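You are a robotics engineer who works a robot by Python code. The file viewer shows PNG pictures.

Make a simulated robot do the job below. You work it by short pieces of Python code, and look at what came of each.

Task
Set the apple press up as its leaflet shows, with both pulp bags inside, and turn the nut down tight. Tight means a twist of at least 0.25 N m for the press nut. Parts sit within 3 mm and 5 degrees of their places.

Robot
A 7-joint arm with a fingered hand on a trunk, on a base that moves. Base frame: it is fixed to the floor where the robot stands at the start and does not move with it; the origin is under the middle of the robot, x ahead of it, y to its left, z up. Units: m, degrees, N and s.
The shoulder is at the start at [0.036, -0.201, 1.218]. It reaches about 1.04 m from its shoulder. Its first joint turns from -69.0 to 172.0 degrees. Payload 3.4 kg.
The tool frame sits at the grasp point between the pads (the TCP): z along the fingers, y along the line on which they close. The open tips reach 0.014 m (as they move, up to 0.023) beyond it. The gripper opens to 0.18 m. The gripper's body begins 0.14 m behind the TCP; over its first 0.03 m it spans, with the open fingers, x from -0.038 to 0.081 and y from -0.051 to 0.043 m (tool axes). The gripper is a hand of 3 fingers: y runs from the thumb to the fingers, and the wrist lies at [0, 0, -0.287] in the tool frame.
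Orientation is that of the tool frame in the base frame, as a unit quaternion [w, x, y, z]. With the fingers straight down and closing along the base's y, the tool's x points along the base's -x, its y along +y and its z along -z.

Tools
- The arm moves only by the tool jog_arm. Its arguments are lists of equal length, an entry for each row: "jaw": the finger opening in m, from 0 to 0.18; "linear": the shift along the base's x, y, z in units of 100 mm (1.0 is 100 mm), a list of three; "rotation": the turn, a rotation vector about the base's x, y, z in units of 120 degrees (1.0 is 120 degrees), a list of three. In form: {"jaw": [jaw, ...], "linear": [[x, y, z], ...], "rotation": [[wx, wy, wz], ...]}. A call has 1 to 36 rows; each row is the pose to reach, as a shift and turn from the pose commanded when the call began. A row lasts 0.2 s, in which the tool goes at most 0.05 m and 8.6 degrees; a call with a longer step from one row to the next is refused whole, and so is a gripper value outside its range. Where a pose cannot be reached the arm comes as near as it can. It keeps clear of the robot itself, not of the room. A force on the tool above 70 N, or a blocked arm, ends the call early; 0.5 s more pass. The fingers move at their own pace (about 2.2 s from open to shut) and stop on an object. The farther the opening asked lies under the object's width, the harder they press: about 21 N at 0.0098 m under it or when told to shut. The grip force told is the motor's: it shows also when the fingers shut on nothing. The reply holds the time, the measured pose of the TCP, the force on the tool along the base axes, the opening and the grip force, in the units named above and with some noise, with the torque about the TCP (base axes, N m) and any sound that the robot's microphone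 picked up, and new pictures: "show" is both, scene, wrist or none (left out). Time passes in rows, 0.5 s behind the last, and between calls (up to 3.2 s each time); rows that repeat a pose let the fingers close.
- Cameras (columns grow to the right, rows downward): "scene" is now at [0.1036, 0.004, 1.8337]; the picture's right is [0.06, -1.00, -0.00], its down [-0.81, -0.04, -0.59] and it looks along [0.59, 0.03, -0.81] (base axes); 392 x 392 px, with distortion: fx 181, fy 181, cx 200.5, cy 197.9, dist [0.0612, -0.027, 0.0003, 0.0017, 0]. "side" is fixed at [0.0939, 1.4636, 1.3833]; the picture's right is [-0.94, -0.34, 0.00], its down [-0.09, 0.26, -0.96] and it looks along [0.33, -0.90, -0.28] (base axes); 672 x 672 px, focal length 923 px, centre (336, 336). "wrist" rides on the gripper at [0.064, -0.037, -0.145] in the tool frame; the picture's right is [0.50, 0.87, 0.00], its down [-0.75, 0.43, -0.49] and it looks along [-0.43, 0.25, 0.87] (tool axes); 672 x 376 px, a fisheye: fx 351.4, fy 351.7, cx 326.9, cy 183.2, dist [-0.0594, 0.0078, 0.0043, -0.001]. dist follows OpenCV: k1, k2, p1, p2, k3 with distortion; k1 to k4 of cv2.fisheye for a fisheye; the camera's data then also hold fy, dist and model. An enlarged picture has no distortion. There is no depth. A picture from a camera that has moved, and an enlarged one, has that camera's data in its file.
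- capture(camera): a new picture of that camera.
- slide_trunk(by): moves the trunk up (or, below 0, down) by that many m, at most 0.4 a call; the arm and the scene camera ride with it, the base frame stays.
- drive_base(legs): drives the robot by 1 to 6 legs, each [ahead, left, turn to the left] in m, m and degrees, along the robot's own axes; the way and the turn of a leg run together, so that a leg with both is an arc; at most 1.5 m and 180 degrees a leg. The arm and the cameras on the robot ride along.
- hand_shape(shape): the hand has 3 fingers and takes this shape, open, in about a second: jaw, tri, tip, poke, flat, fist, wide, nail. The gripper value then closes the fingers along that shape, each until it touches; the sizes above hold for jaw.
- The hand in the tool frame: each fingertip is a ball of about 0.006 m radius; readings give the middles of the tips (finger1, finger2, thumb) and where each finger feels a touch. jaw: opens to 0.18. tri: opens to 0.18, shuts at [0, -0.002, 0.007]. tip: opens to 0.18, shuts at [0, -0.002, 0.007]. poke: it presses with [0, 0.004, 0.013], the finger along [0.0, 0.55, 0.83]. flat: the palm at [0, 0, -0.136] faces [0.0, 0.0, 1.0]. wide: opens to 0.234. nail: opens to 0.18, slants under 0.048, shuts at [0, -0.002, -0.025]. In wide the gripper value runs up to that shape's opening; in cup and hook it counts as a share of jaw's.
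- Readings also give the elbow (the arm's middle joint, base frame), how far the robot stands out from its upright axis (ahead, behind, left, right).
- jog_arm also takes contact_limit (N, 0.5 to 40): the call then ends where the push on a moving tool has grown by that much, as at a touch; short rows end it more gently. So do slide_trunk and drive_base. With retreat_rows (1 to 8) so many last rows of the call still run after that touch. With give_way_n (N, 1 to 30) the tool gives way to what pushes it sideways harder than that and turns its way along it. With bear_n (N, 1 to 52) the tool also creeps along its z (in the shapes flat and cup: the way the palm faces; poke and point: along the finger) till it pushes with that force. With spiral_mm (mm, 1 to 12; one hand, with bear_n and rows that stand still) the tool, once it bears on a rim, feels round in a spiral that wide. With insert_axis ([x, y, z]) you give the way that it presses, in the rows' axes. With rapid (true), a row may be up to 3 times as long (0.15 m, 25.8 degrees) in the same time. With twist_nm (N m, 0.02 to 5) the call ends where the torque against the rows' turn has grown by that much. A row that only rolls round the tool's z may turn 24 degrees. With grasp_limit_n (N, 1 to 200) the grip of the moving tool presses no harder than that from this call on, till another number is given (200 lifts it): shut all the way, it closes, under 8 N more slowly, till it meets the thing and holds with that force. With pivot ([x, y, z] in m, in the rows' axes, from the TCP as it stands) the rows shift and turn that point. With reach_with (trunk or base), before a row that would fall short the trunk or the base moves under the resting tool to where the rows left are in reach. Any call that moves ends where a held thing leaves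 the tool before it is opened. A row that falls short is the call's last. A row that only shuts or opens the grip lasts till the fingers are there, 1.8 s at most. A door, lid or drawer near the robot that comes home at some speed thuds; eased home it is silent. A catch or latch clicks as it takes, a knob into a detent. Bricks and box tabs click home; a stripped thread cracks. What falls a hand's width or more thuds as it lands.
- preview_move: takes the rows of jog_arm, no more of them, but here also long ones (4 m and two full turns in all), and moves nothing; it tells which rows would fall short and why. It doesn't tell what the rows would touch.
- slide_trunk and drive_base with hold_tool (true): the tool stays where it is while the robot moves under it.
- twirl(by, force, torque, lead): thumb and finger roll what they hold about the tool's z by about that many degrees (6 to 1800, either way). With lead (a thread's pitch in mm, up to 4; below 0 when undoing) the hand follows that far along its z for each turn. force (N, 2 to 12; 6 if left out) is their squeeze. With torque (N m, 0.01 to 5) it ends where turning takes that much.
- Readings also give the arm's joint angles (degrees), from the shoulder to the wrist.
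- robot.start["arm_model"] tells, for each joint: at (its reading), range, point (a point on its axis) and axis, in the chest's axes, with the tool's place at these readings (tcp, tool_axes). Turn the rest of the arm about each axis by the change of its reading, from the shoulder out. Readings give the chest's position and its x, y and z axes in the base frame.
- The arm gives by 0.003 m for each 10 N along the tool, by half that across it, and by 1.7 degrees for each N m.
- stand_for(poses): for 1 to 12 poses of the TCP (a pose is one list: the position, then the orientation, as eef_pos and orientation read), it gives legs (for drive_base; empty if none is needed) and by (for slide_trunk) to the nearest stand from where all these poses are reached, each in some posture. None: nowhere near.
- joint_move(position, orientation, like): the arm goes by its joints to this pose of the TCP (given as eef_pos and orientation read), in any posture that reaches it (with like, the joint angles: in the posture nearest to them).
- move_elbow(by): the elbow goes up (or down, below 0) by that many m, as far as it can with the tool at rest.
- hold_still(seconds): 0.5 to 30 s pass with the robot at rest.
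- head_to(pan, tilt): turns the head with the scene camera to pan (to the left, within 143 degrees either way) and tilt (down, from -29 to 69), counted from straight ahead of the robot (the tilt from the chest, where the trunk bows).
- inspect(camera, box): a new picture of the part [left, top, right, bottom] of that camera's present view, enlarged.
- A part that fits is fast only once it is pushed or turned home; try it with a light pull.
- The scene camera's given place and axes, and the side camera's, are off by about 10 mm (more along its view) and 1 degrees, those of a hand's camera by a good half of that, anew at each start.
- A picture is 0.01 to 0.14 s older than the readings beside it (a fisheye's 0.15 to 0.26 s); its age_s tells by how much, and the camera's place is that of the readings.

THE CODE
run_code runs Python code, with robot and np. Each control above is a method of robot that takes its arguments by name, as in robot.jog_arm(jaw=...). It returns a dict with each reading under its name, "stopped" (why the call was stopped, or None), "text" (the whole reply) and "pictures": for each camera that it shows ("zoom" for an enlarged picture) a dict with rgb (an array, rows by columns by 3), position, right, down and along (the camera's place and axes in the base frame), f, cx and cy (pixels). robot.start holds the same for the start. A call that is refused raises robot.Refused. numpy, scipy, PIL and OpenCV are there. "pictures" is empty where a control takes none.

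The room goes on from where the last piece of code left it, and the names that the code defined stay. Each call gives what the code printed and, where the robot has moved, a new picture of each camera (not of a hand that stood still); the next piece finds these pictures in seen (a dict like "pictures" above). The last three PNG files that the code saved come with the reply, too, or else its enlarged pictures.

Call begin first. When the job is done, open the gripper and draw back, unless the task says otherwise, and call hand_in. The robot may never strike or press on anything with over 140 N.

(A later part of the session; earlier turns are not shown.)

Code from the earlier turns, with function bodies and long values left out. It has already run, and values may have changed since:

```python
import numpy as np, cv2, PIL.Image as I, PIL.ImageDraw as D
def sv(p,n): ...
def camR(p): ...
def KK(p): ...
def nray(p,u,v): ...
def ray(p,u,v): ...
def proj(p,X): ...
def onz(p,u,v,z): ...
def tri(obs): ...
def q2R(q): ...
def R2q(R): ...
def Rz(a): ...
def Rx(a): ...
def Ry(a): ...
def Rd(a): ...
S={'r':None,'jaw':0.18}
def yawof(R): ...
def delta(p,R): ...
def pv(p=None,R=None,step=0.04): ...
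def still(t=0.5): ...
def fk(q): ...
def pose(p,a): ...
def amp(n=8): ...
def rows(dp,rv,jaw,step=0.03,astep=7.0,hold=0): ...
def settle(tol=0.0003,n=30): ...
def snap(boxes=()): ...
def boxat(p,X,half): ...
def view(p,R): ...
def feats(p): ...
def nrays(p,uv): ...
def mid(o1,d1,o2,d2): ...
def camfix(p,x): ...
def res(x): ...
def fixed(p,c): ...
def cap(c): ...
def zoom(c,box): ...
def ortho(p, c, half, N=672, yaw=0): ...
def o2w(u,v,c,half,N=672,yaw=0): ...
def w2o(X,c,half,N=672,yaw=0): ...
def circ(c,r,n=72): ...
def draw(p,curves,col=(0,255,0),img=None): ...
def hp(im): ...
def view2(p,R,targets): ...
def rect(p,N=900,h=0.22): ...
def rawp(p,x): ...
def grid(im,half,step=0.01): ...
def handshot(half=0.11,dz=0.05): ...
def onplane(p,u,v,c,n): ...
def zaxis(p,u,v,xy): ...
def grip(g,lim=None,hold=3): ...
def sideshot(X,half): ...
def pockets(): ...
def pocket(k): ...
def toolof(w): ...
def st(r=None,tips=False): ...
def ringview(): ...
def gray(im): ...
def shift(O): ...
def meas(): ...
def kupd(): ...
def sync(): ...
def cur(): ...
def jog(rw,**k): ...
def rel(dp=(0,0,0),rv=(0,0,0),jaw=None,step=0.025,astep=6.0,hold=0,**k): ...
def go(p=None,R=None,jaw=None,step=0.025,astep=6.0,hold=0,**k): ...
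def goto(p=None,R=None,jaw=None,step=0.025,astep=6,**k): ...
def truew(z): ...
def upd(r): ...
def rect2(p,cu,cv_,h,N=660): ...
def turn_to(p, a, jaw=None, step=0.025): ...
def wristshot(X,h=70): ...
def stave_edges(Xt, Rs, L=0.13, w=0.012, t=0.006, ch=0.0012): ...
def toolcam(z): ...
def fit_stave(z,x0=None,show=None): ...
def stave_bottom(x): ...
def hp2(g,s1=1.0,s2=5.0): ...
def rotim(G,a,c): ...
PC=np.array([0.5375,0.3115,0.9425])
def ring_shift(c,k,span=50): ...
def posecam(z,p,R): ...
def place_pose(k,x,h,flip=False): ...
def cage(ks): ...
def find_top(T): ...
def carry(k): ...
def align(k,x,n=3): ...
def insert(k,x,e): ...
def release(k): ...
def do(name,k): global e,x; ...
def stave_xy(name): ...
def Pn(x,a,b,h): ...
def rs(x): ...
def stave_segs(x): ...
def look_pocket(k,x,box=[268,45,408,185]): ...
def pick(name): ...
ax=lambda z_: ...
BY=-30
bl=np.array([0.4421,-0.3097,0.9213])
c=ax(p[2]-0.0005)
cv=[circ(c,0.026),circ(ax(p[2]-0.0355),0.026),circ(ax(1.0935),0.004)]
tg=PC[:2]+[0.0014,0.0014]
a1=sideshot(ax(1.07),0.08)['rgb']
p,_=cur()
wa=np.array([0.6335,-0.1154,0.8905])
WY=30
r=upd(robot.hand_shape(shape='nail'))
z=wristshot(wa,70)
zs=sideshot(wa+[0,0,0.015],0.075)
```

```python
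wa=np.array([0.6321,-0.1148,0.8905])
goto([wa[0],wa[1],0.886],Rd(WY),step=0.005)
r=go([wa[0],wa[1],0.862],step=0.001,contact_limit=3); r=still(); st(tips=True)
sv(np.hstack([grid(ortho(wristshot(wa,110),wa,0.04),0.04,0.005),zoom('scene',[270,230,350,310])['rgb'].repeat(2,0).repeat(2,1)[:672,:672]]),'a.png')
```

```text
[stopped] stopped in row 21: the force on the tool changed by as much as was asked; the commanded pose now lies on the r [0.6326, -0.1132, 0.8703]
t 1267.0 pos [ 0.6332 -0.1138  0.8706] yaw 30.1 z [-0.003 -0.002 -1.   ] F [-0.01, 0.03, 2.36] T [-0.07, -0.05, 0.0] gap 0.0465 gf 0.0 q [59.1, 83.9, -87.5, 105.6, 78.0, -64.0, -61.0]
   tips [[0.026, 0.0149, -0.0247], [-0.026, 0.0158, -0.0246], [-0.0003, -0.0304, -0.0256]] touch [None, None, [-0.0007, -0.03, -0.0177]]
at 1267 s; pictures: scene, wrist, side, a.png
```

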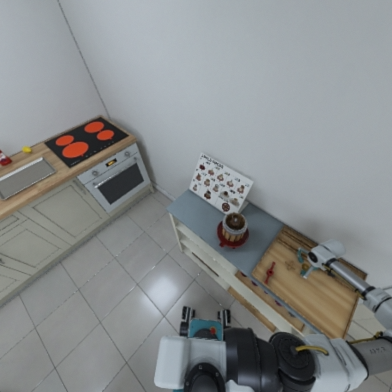

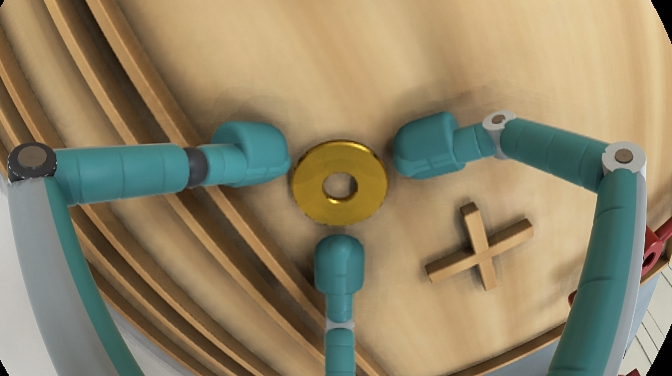

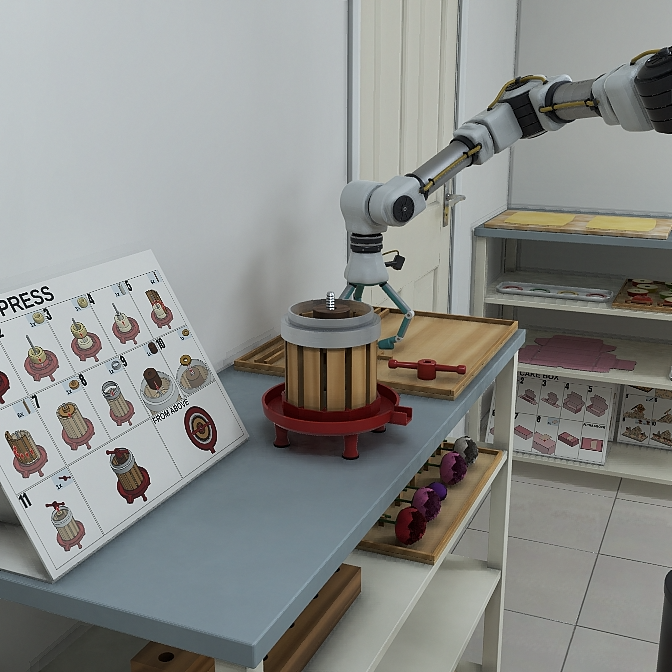

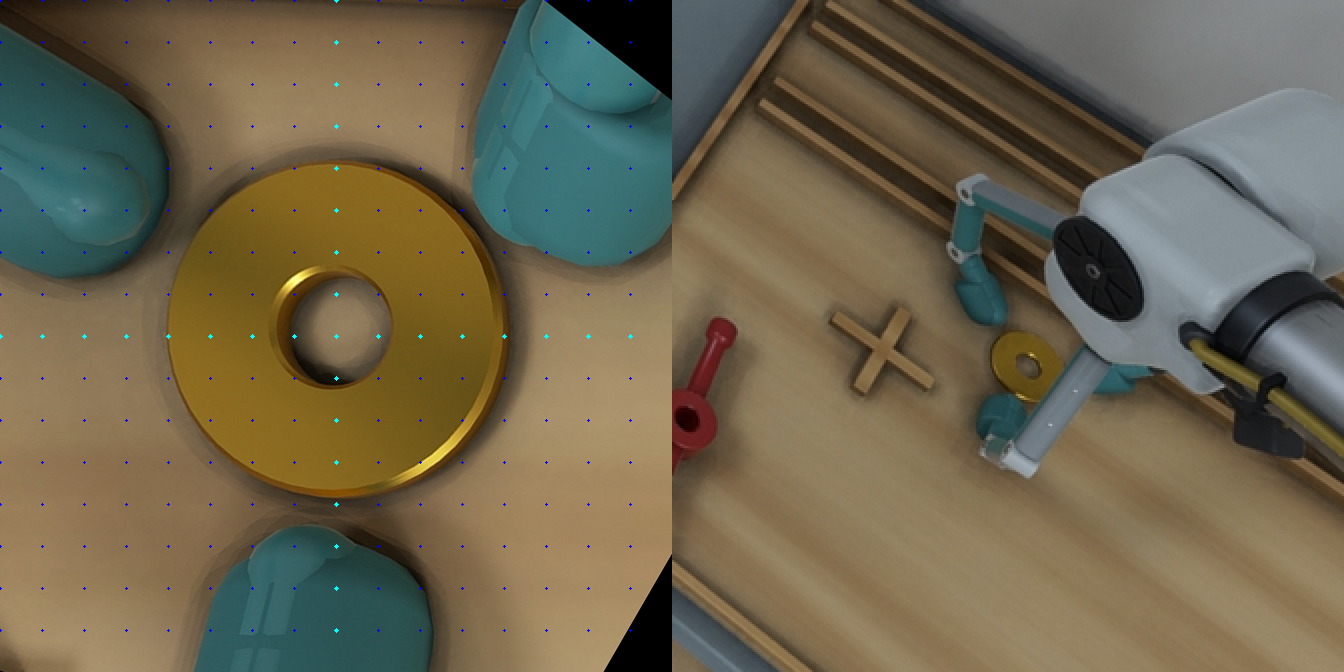

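```python
r=rel(jaw=0.047,hold=3,bear_n=3); st(tips=True)
r=rel(jaw=0.0,hold=8,bear_n=3,grasp_limit_n=5); st(tips=True)
a1=grid(ortho(wristshot(wa,110),wa,0.04),0.04,0.005)
r=rel([0,0,0.024],step=0.008); r=still(1); st(tips=True)
sv(np.hstack([a1,zoom('wrist',[240,70,440,270])['rgb']]),'a.png')
```

```text
t 1267.9 pos [ 0.6332 -0.1138  0.8705] yaw 30.0 z [ 0.    -0.002 -1.   ] F [-0.48, 0.72, 2.62] T [-0.06, -0.07, 0.03] gap 0.0465 gf 0.1 q [59.1, 83.9, -87.5, 105.6, 77.9, -63.9, -60.9]
   tips [[0.026, 0.0149, -0.0247], [-0.026, 0.0158, -0.0246], [-0.0003, -0.0304, -0.0256]] touch [None, None, [-0.0008, -0.0302, -0.0166]]
t 1271.0 pos [ 0.6331 -0.1138  0.8706] yaw 30.0 z [-0.001 -0.    -1.   ] F [-0.32, 0.13, 2.8] T [0.0, -0.01, -0.03] gap 0.0325 gf 5.0 q [59.0, 83.9, -87.4, 105.6, 78.1, -63.9, -61.1]
   tips [[0.0207, 0.011, -0.0244], [-0.0199, 0.0111, -0.0251], [-0.0003, -0.0218, -0.0263]] touch [[0.0179, 0.0066, -0.0199], [-0.0161, 0.0087, -0.0201], [0.001, -0.0191, -0.0215]]
t 1273.9 pos [ 0.6324 -0.1143  0.8947] yaw 30.0 z [-0.002 -0.001 -1.   ] F [-0.03, -0.23, -0.32] T [0.0, -0.01, -0.02] gap 0.0323 gf 4.0 q [60.3, 85.4, -85.6, 107.4, 79.3, -66.8, -61.4]
   tips [[0.0187, 0.0106, -0.0246], [-0.0188, 0.0112, -0.0244], [-0.0003, -0.0218, -0.0263]] touch [[0.0178, 0.007, -0.02], [-0.0158, 0.0091, -0.0185], [0.0029, -0.0193, -0.019]]
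at 1274 s; pictures: scene, wrist, side, a.png
```

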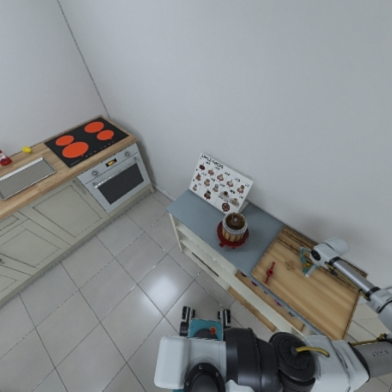

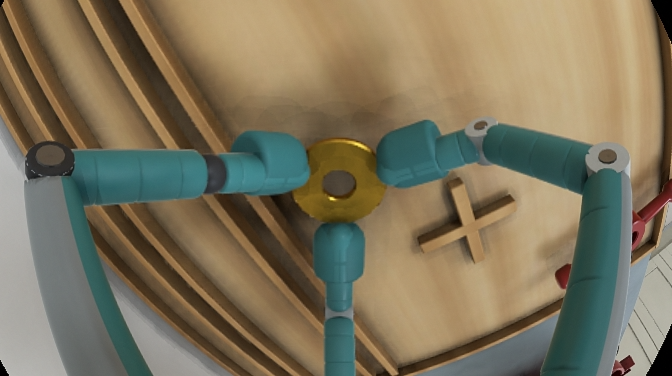

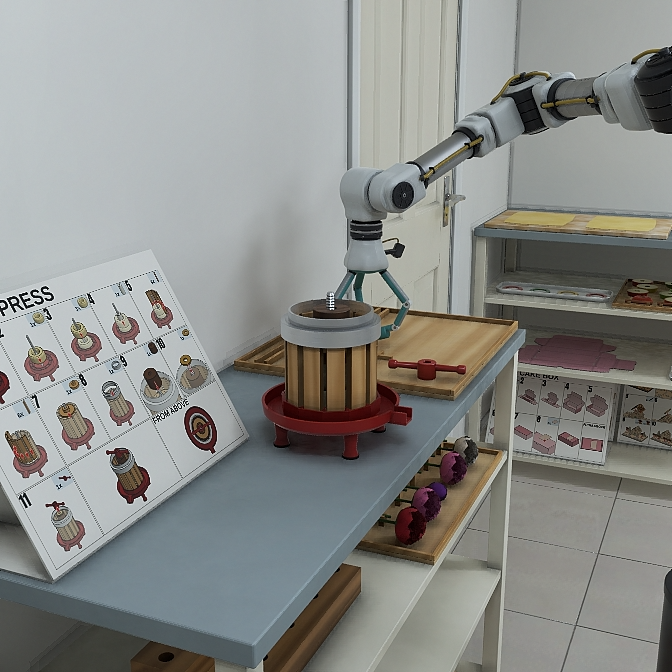

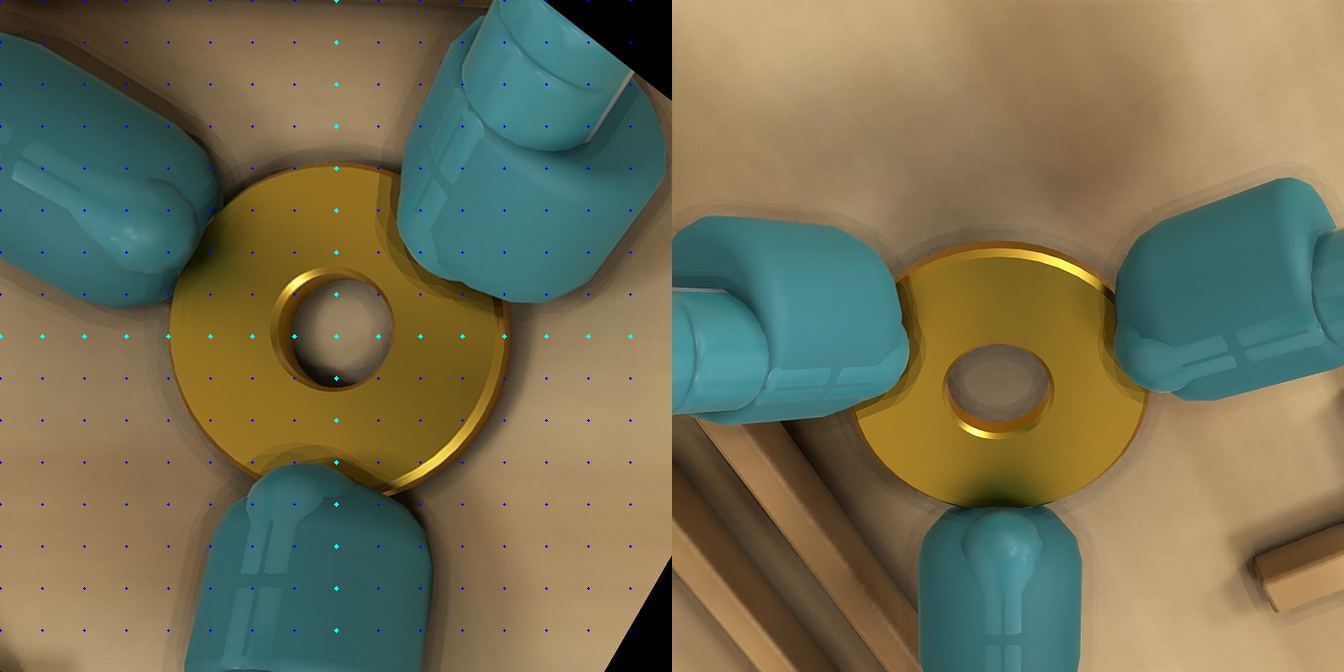

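```python
def washer_fit(z=None):
    z=z or zoom('wrist',[270,115,410,255]); c=toolcam(z)
    h=cv2.cvtColor(cv2.GaussianBlur(z['rgb'],(0,0),1),cv2.COLOR_RGB2HSV_FULL).astype(float); H=h[...,0]*360/256; Sx=h[...,1]/255
    m=((H>25)&(H<70)&(Sx>0.66)).astype(np.uint8); m=cv2.morphologyEx(m,cv2.MORPH_CLOSE,np.ones((9,9),np.uint8))
    v,u=np.nonzero(m); return np.array([u.mean(),v.mean(),m.sum(),v.min()]),z
for i in range(3):
    f,z=washer_fit(); r=still(4); print(f,r['finger_gap'],r['grasp_force'],r.get('touch'))
rel([-0.03,0.0,0.0],step=0.012); rel([0.0,0.03,0.0],step=0.012); r=still(); f,z=washer_fit(); print(f,r['finger_gap'],r['grasp_force'],r.get('touch'))
```

```text
[   334.7745    320.4153 111552.        115.    ] 0.0 4.5 None
[  320.6908   135.1562 26190.        72.    ] 0.0 4.5 None
[  320.785    135.2715 26182.        73.    ] 0.0 4.7 None
  [stopped] stopped in row 2: the held thing left the tool; the commanded pose is now the measured one [0.6313, -0.115, 0.8957]
[  191.2046    89.5264 52647.         0.    ] 0.0 4.9 None
at 1289 s; pictures: scene, wrist, side, 1529_zoom.png, 1531_zoom.png, 1538_zoom.png
```

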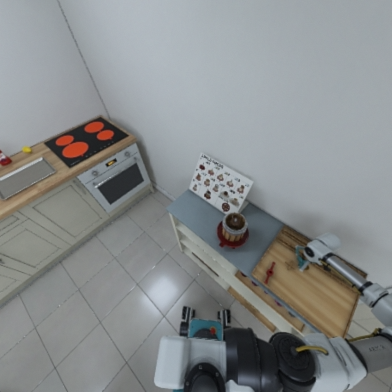

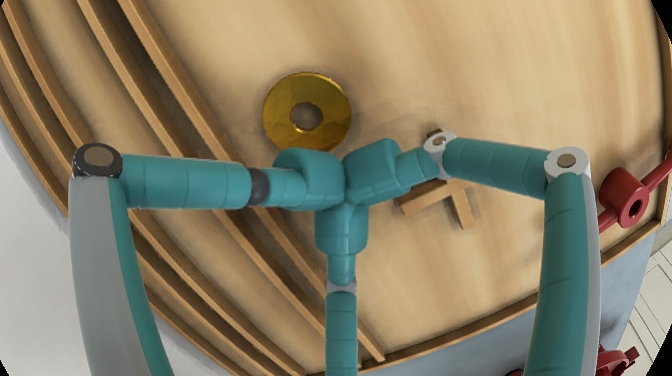

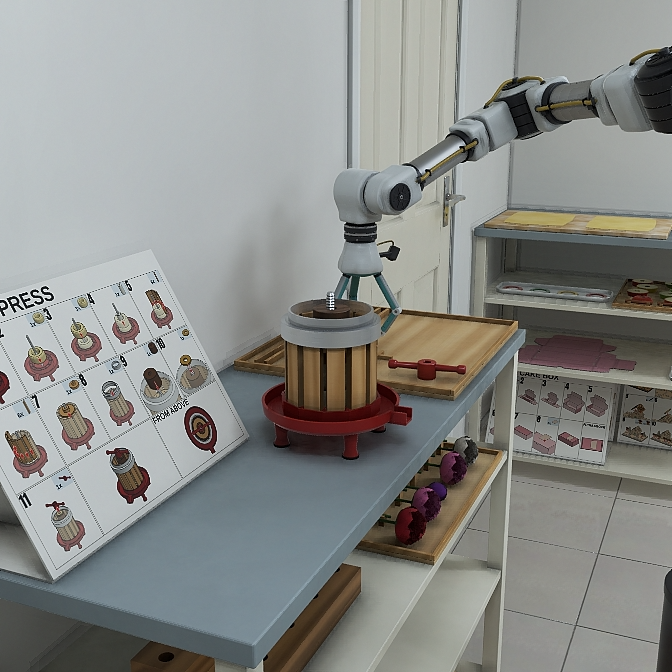

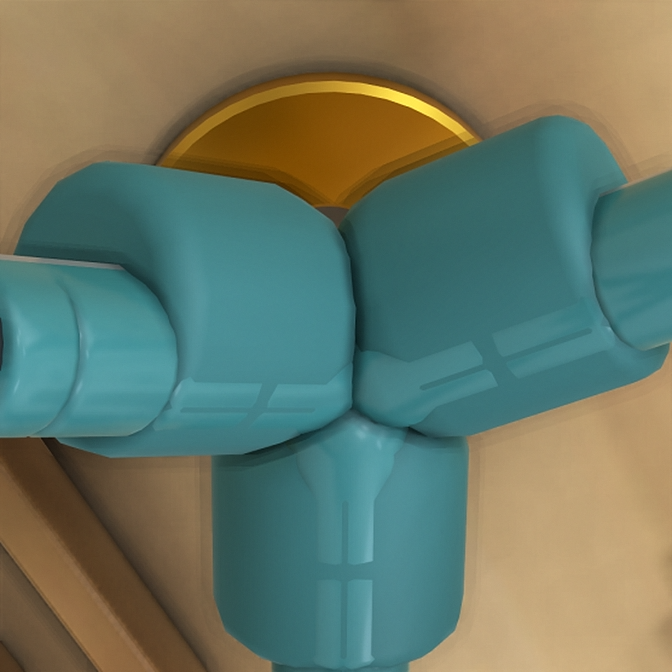

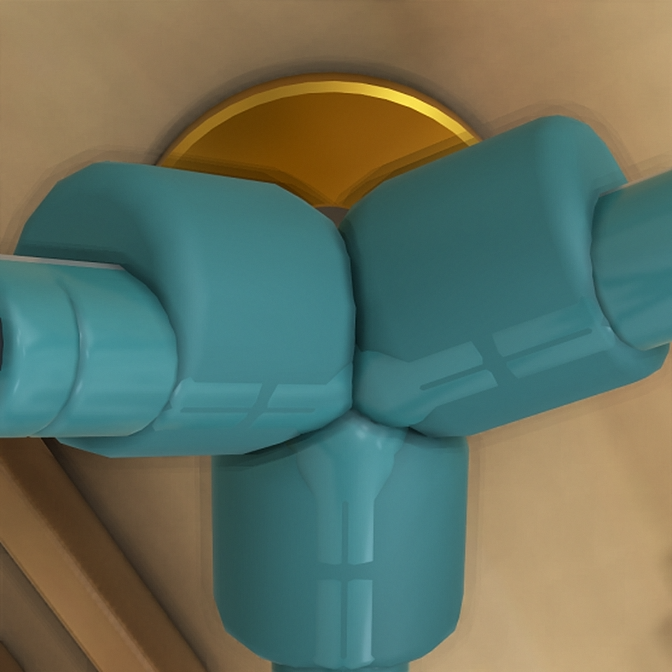

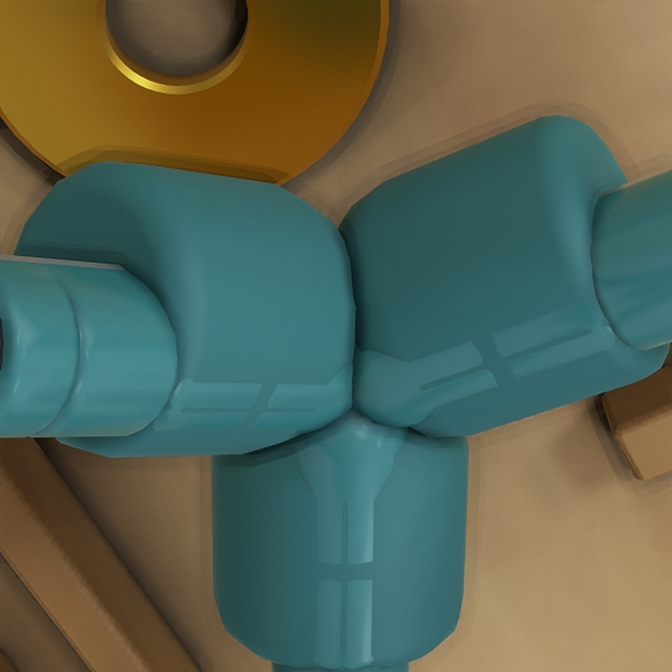

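```python
go([0.632,-0.115,0.94],Rd(WY)); r=upd(robot.hand_shape(shape='jaw')); S['jaw']=0.18; grip(0.054,hold=3,lim=5); goto([0.632,-0.115,0.925],Rd(WY))
def find_washer(c,half=0.04,N=400):
    z=wristshot(c,90); O=ortho(z,c,half,N)
    h=cv2.cvtColor(cv2.GaussianBlur(O,(0,0),1),cv2.COLOR_RGB2HSV_FULL).astype(float); H=h[...,0]*360/256; Sx=h[...,1]/255
    m=((H>25)&(H<70)&(Sx>0.66)).astype(np.float32); s=N/2/half; g=np.arange(-110,111); r_=np.hypot(*np.meshgrid(g,g))/s
    K=((r_<0.020)&(r_>0.0075)).astype(np.float32); sc=cv2.filter2D(m,-1,K/K.sum()); v,u=np.unravel_index(sc.argmax(),sc.shape)
    cv2.circle(O,(int(u),int(v)),int(0.02*s),(0,255,0),1); return o2w(u,v,c,half,N),sc.max(),O
wa,sc,O=find_washer(wa); print(wa,sc); assert sc>0.7
goto([wa[0],wa[1],0.908],Rd(WY),step=0.005)
r=go([wa[0],wa[1],0.895],step=0.001,contact_limit=3); r=still(); st(tips=True)
w2_,sc,O2=find_washer(wa); print(w2_,sc); sv(np.hstack([O,O2]),'a.png')
```

```text
[ 0.6338 -0.1117  0.8905] 0.9998147
  [stopped] stopped in row 8: the force on the tool changed by as much as was asked; the commanded pose now lies on the ro [0.6332, -0.1117, 0.903]
t 1299.6 pos [ 0.6334 -0.1121  0.9033] yaw 30.1 z [ 0.003  0.005 -1.   ] F [0.01, 0.33, 1.41] T [-0.01, 0.09, -0.01] gap 0.0539 gf 0.1 q [59.3, 85.9, -83.5, 108.1, 79.6, -67.5, -61.4]
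   tips [[0.029, 0.0172, 0.0066], [-0.0277, 0.0173, 0.0071], [-0.0005, -0.0333, 0.0065]] touch [[0.0302, 0.0162, 0.0143], None, None]
[ 0.6341 -0.1114  0.8905] 0.998925
at 1300 s; pictures: scene, wrist, side, a.png
```

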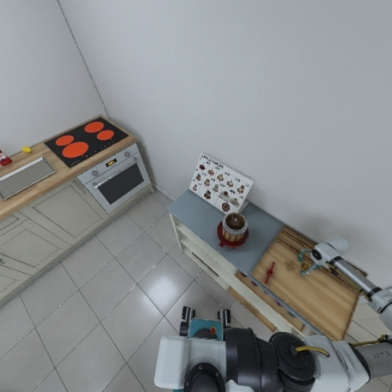

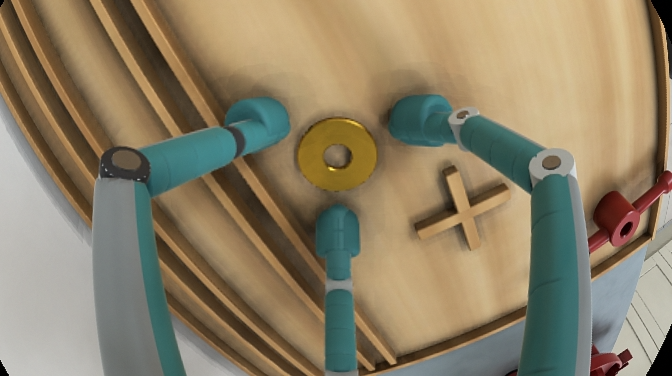

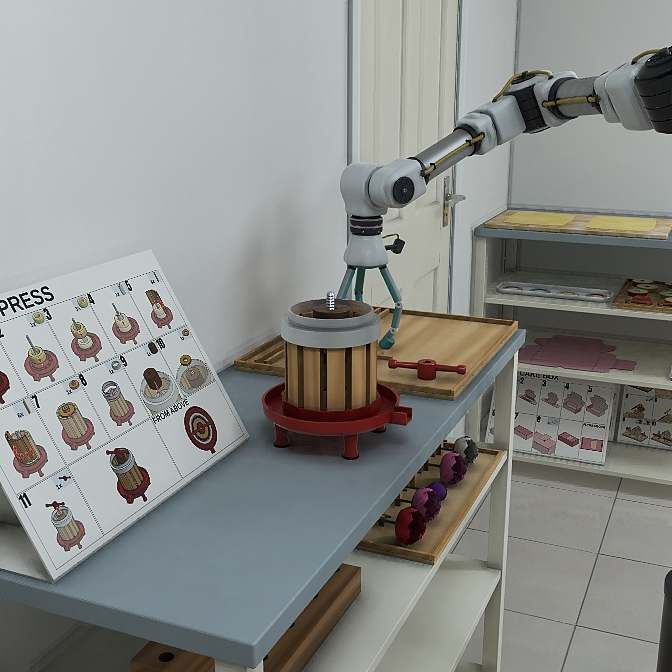

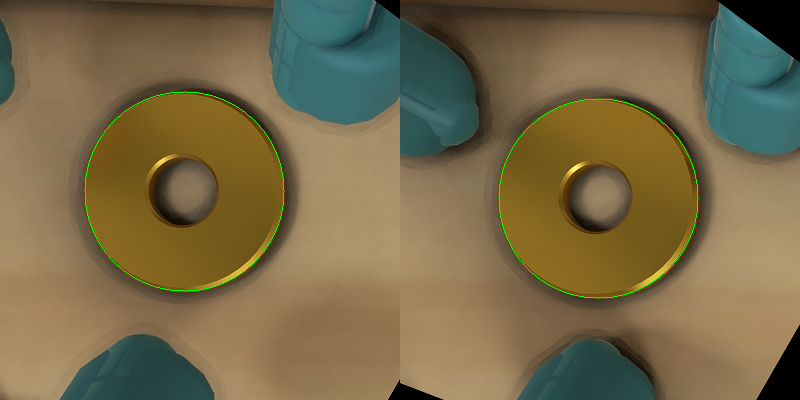

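```python
r=rel(jaw=0.046,hold=3); r=rel(jaw=0.046,hold=8,bear_n=7); st(tips=True)
r=rel(jaw=0.0,hold=8,bear_n=7,grasp_limit_n=7); st(tips=True)
r=rel([0,0,0.008],step=0.004)
for i in range(6):
    r=still(2); print(r['clock'],r['finger_gap'],r['grasp_force'],r['mean force'],r.get('touch'))
st(tips=True); sv(zoom('wrist',[270,90,410,230]),'a.png')
```

```text
[stopped] stopped in row 2: the held thing left the tool; the commanded pose is now the measured one [0.6334, -0.1119, 0.9028]
t 1302.7 pos [ 0.6343 -0.1124  0.9029] yaw 30.2 z [ 0.003  0.005 -1.   ] F [-0.66, -0.38, 6.67] T [0.0, 0.15, 0.07] gap 0.0451 gf 0.0 q [59.2, 85.7, -83.3, 107.7, 79.7, -67.5, -61.7]
   tips [[0.0261, 0.0136, 0.0065], [-0.025, 0.0151, 0.0071], [0.0, -0.0301, 0.0082]] touch [[0.0262, 0.0137, 0.015], [-0.026, 0.0134, 0.0156], [0.0012, -0.0323, 0.0148]]
t 1304.7 pos [ 0.6349 -0.1118  0.9037] yaw 30.0 z [ 0.005  0.003 -1.   ] F [-0.04, -0.36, 6.82] T [-0.02, 0.03, -0.03] gap 0.0291 gf 7.6 q [59.2, 85.7, -83.2, 107.8, 79.6, -67.5, -61.5]
   tips [[0.0171, 0.0097, 0.0057], [-0.0165, 0.0087, 0.0068], [0.0005, -0.018, 0.0067]] touch [[0.018, 0.0089, 0.0122], [-0.0152, 0.011, 0.0125], [0.0016, -0.018, 0.0112]]
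1307.7 0.0288 6.9 [-0.01, -0.17, -0.46] [[0.0181, 0.0097, 0.013], [-0.0134, 0.0124, 0.0129], [0.0029, -0.019, 0.0133]]
1309.7 0.0288 6.8 [-0.03, -0.01, -0.22] [[0.0187, 0.0081, 0.0133], [-0.0138, 0.012, 0.0123], [0.0025, -0.0189, 0.0133]]
1311.7 0.0288 7.0 [0.05, -0.06, -0.36] [[0.0182, 0.0091, 0.0128], [-0.0145, 0.0122, 0.0131], [0.0028, -0.0189, 0.0128]]
1313.7 0.0288 6.5 [-0.03, -0.18, -0.6] [[0.0181, 0.0092, 0.0131], [-0.0142, 0.0123, 0.0126], [0.0033, -0.0185, 0.0122]]
1315.7 0.0288 7.2 [0.08, 0.0, -0.46] [[0.0179, 0.0092, 0.0132], [-0.0139, 0.0122, 0.0133], [0.0036, -0.0185, 0.0129]]
1317.7 0.0288 7.1 [-0.02, 0.04, -0.55] [[0.0177, 0.0091, 0.0137], [-0.0143, 0.012, 0.0132], [0.0028, -0.0189, 0.013]]
t 1317.7 pos [ 0.6347 -0.1115  0.9098] yaw 30.1 z [ 0.002  0.004 -1.   ] F [-0.02, 0.04, -0.55] T [-0.01, -0.01, 0.0] gap 0.0288 gf 7.1 q [59.4, 86.1, -82.9, 108.5, 79.8, -68.2, -61.3]
   tips [[0.0178, 0.0098, 0.0073], [-0.0154, 0.0092, 0.0069], [0.0005, -0.018, 0.0067]] touch [[0.0177, 0.0091, 0.0137], [-0.0143, 0.012, 0.0132], [0.0028, -0.0189, 0.013]]
at 1318 s; pictures: scene, wrist, side, a.png
```

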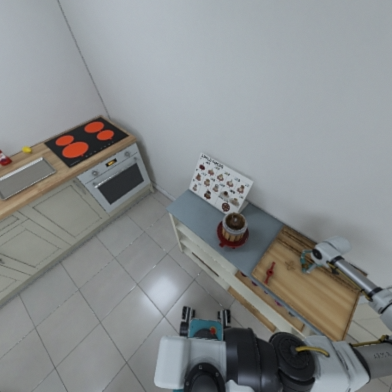

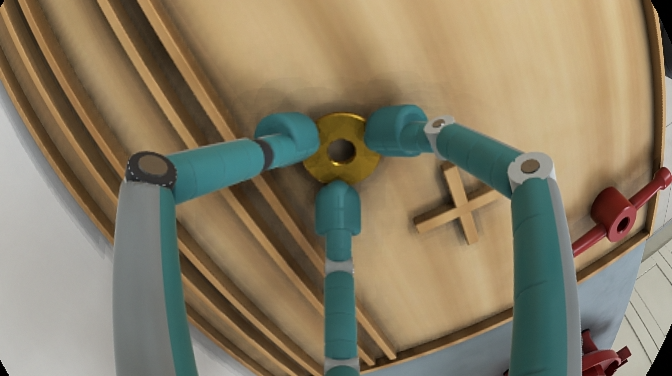

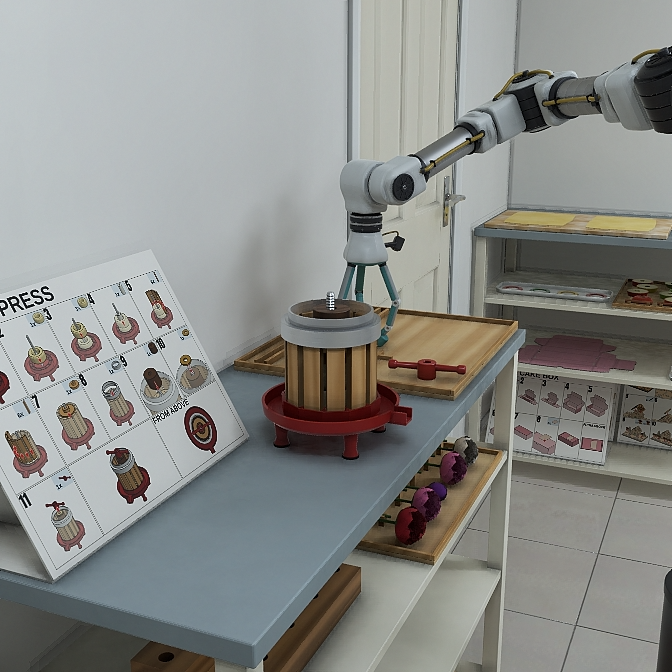

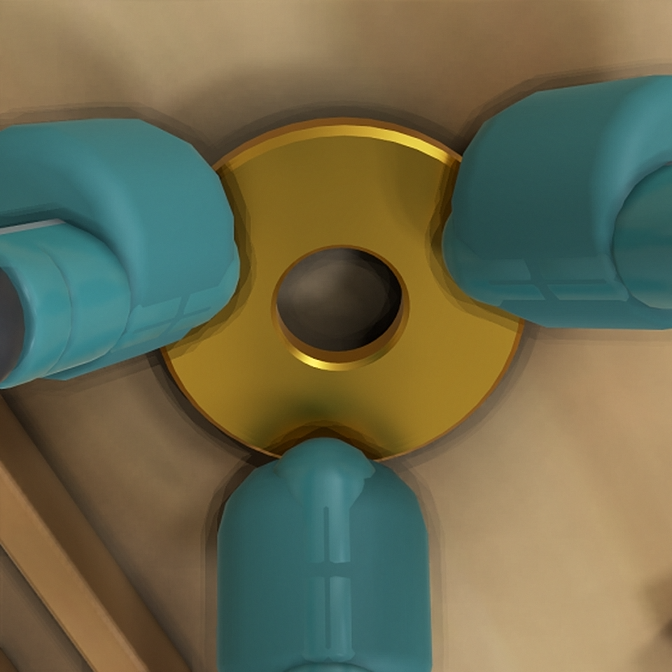

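```python
z0=zoom('wrist',[270,90,410,230])
rel([0,0,0.008],step=0.008); rel([-0.03,-0.02,0],step=0.02); rel([0.0,0.03,0],step=0.02); r=still(10); print(r['finger_gap'],r['grasp_force'],r['mean force'],r.get('touch'))
z1=zoom('wrist',[270,90,410,230]); print(washer_fit(z0)[0],washer_fit(z1)[0]); sv(np.hstack([z0['rgb'],z1['rgb']]),'a.png')
```

```text
0.0288 6.9 [0.04, 0.01, -0.35] [[0.0183, 0.009, 0.0134], [-0.0141, 0.0117, 0.0129], [0.0032, -0.0188, 0.0132]]
[  342.9868   297.0559 71788.       118.    ] [  346.5964   299.8782 72393.       118.    ]
at 1332 s; pictures: scene, wrist, side, a.png
```

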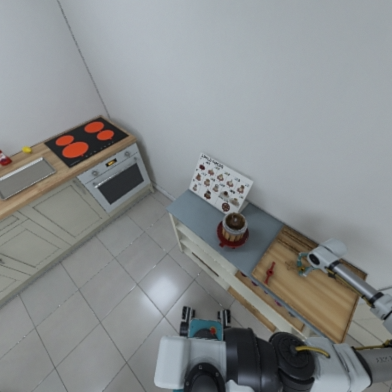

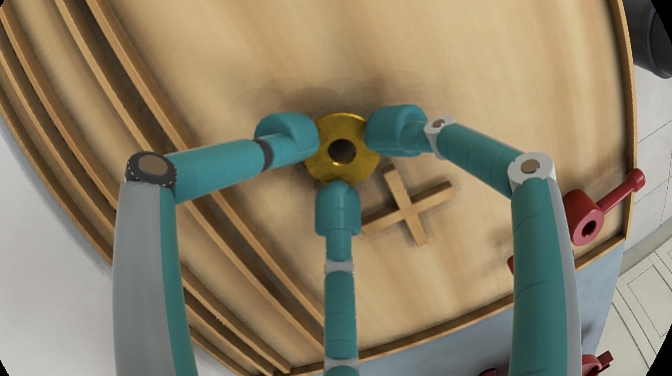

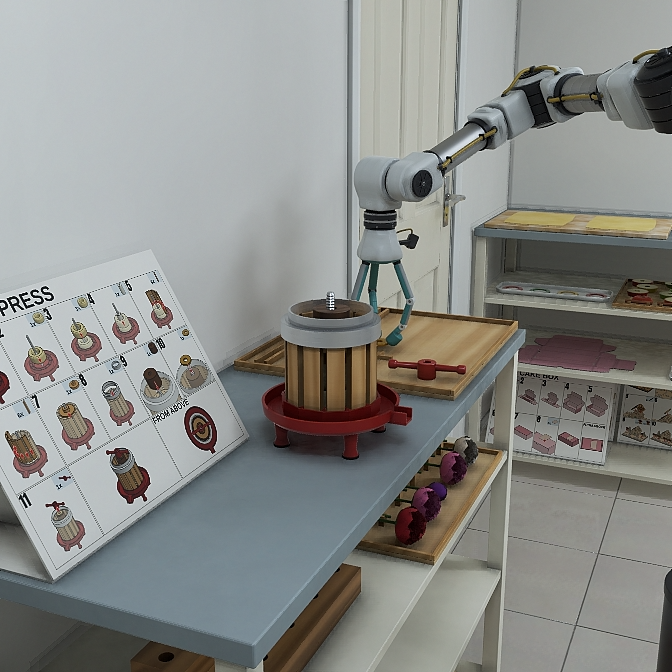

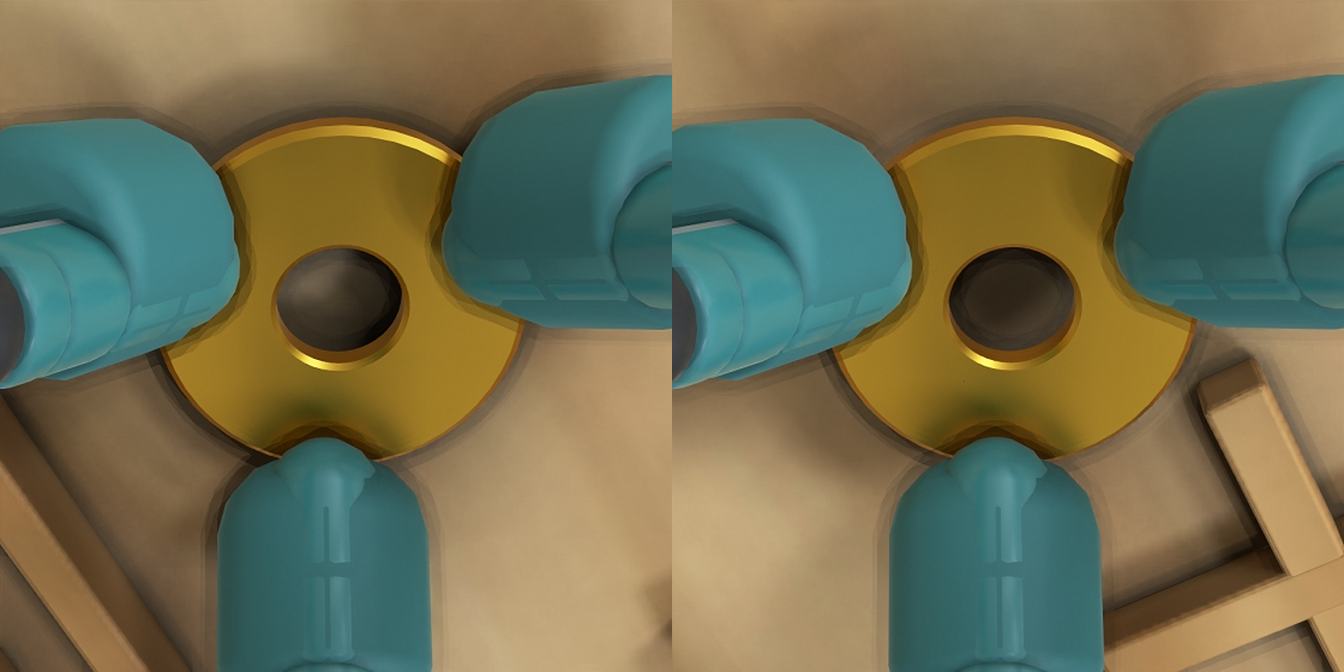

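```python
r=go([0.60,0.0,1.00],Rd(WY),step=0.02); assert not r['stopped']
r=go([0.59,0.12,1.135],step=0.02); assert not r['stopped']
r=go([PC[0],PC[1],1.13],step=0.02); assert not r['stopped']
goto([PC[0],PC[1],1.115],Rd(WY),step=0.008); st(tips=True)
p,R=cur(); c=ax(p[2]-0.012); z=wristshot(c,60)
sv(np.hstack([draw(z,[circ(c,0.02),circ(c,0.008),circ(ax(1.0935),0.004)]),draw(sideshot(ax(1.10),0.04),[circ(c,0.02),circ(ax(1.0935),0.004)])]),'a.png')
```

```text
t 1342.7 pos [0.5374 0.3117 1.1148] yaw 30.0 z [-0.     0.001 -1.   ] F [0.12, -0.15, -0.15] T [-0.01, 0.0, -0.01] gap 0.0285 gf 7.1 q [85.9, 38.7, -78.0, 105.4, 88.9, -99.8, -19.4]
   tips [[0.0178, 0.0098, 0.0073], [-0.0154, 0.0092, 0.0069], [0.0005, -0.018, 0.0067]] touch [[0.0181, 0.01, 0.0133], [-0.014, 0.0116, 0.0129], [0.0041, -0.0201, 0.0142]]
at 1343 s; pictures: scene, wrist, side, a.png
```

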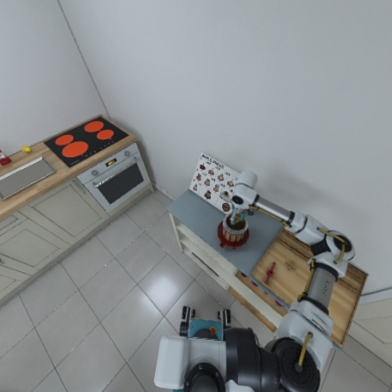

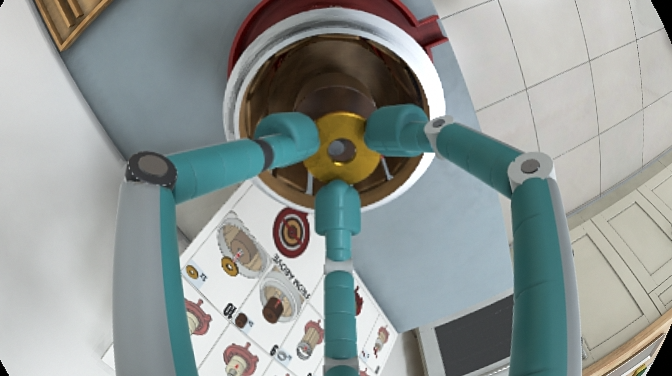

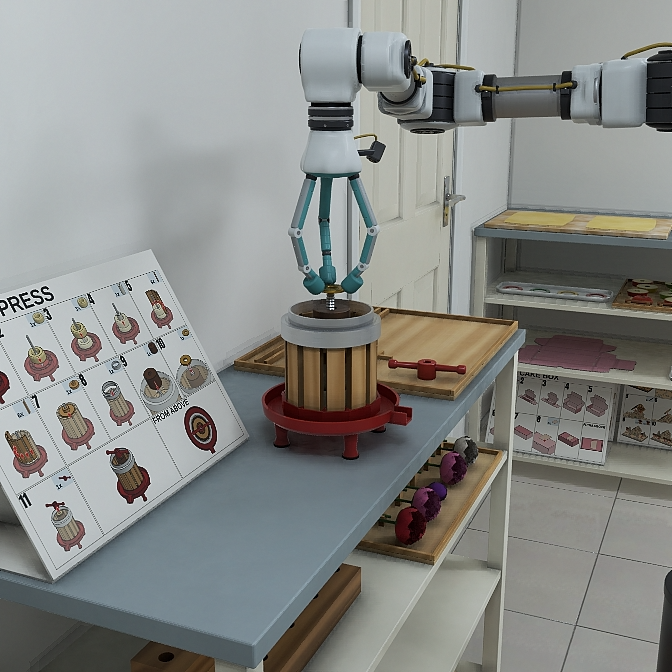

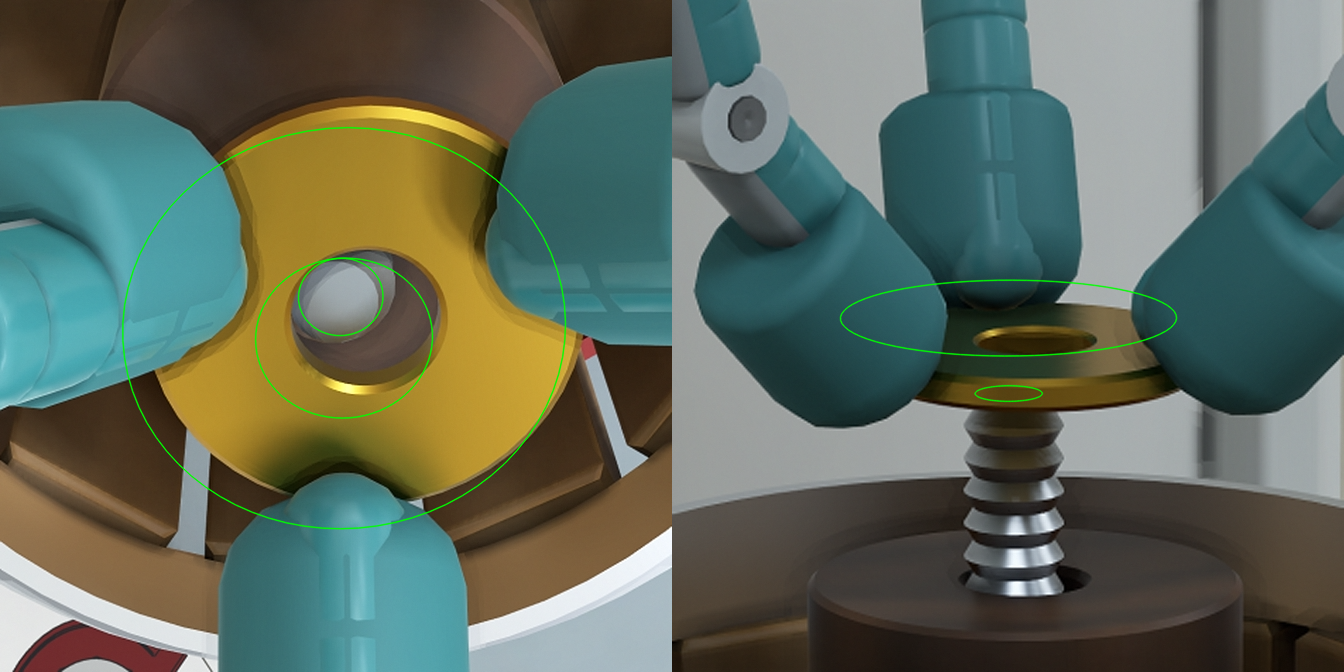

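```python
zs=sideshot(ax(1.10),0.04)
Xw,e_=tri([(z,369,320),(zs,363,341)]); Xs,e2_=tri([(z,342,298),(zs,342,393)]); print(Xw,e_,Xs,e2_,(Xs-Xw)*1000)
d=Xs-Xw; rel([d[0],d[1],0],hold=1); still(); st()
p,R=cur(); c=ax(Xw[2]); z=wristshot(c,60)
sv(np.hstack([draw(z,[circ(c,0.02),circ(c,0.008),circ(ax(1.0935),0.004)]),draw(sideshot(ax(1.10),0.04),[circ(c,0.02),circ(ax(1.0935),0.004)])]),'a.png')
```

```text
[0.5345 0.3118 1.1003] [0.0005 0.0005] [0.5371 0.3115 1.0936] [0.0003 0.0003] [ 2.5778 -0.29   -6.7051]
t 1343.8 pos [0.5401 0.3113 1.1147] yaw 30.1 z [-0.     0.001 -1.   ] F [0.07, 0.2, -0.38] T [0.03, 0.0, -0.03] gap 0.0285 gf 7.0 q [85.9, 38.8, -77.9, 105.1, 88.8, -99.9, -19.7]
at 1344 s; pictures: scene, wrist, side, a.png
```

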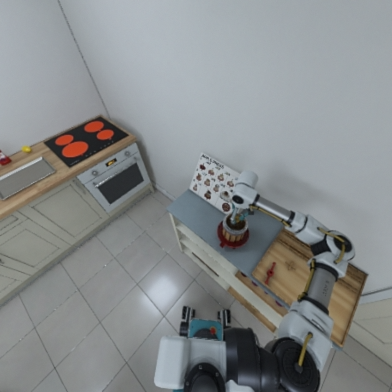

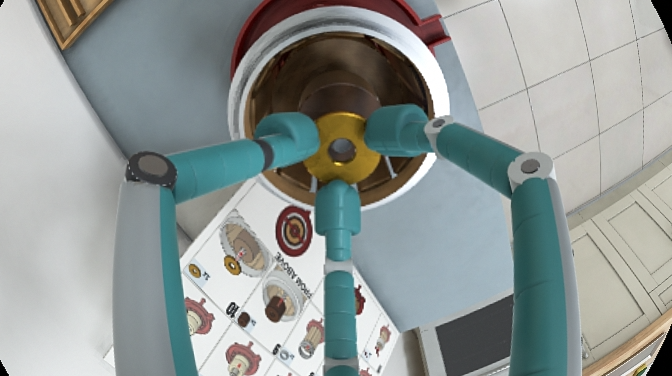

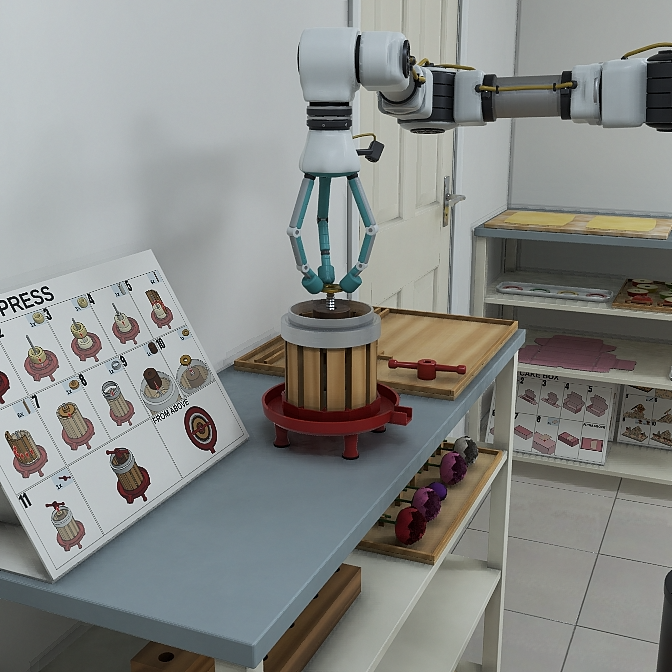

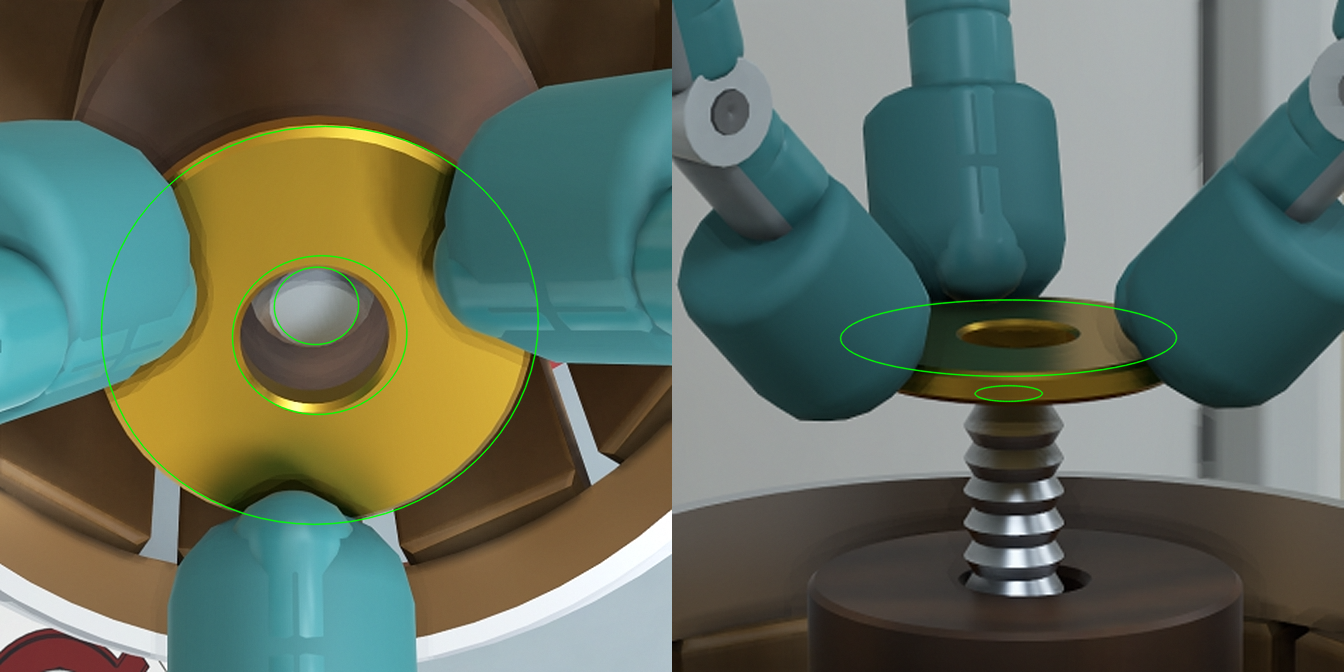

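```python
r=rel([0.0003,0,-0.032],step=0.0012,contact_limit=2); still(); st(tips=True); p,_=cur()
a1=sideshot(ax(1.08),0.05)['rgb']; sv(a1,'a.png'); assert p[2]<1.091
rel([0,0,0.001]); grip(0.046,hold=3); rel([-0.002,0,0.02],step=0.005); goto([PC[0]-0.005,PC[1],1.135],jaw=0.06)
c=ax(1.074); sv(np.hstack([grid(ortho(wristshot(c,60),c,0.035),0.035,0.005),sideshot(ax(1.08),0.05)['rgb']]),'a.png')
```

```text
[stopped] stopped in row 25: the force on the tool changed by as much as was asked; the commanded pose now lies on the r [0.5432, 0.312, 1.0888]
t 1349.9 pos [0.5413 0.3116 1.0885] yaw 30.2 z [-0.001  0.004 -1.   ] F [0.17, 0.09, 1.16] T [0.03, 0.01, -0.01] gap 0.0286 gf 7.0 q [83.6, 39.0, -78.9, 105.4, 86.5, -98.0, -20.0]
   tips [[0.0183, 0.01, 0.0076], [-0.0154, 0.0092, 0.0069], [0.0005, -0.018, 0.0067]] touch [[0.0174, 0.0098, 0.0138], [-0.0137, 0.0116, 0.0132], [0.0043, -0.019, 0.0129]]
at 1356 s; pictures: scene, wrist, side, a.png
```

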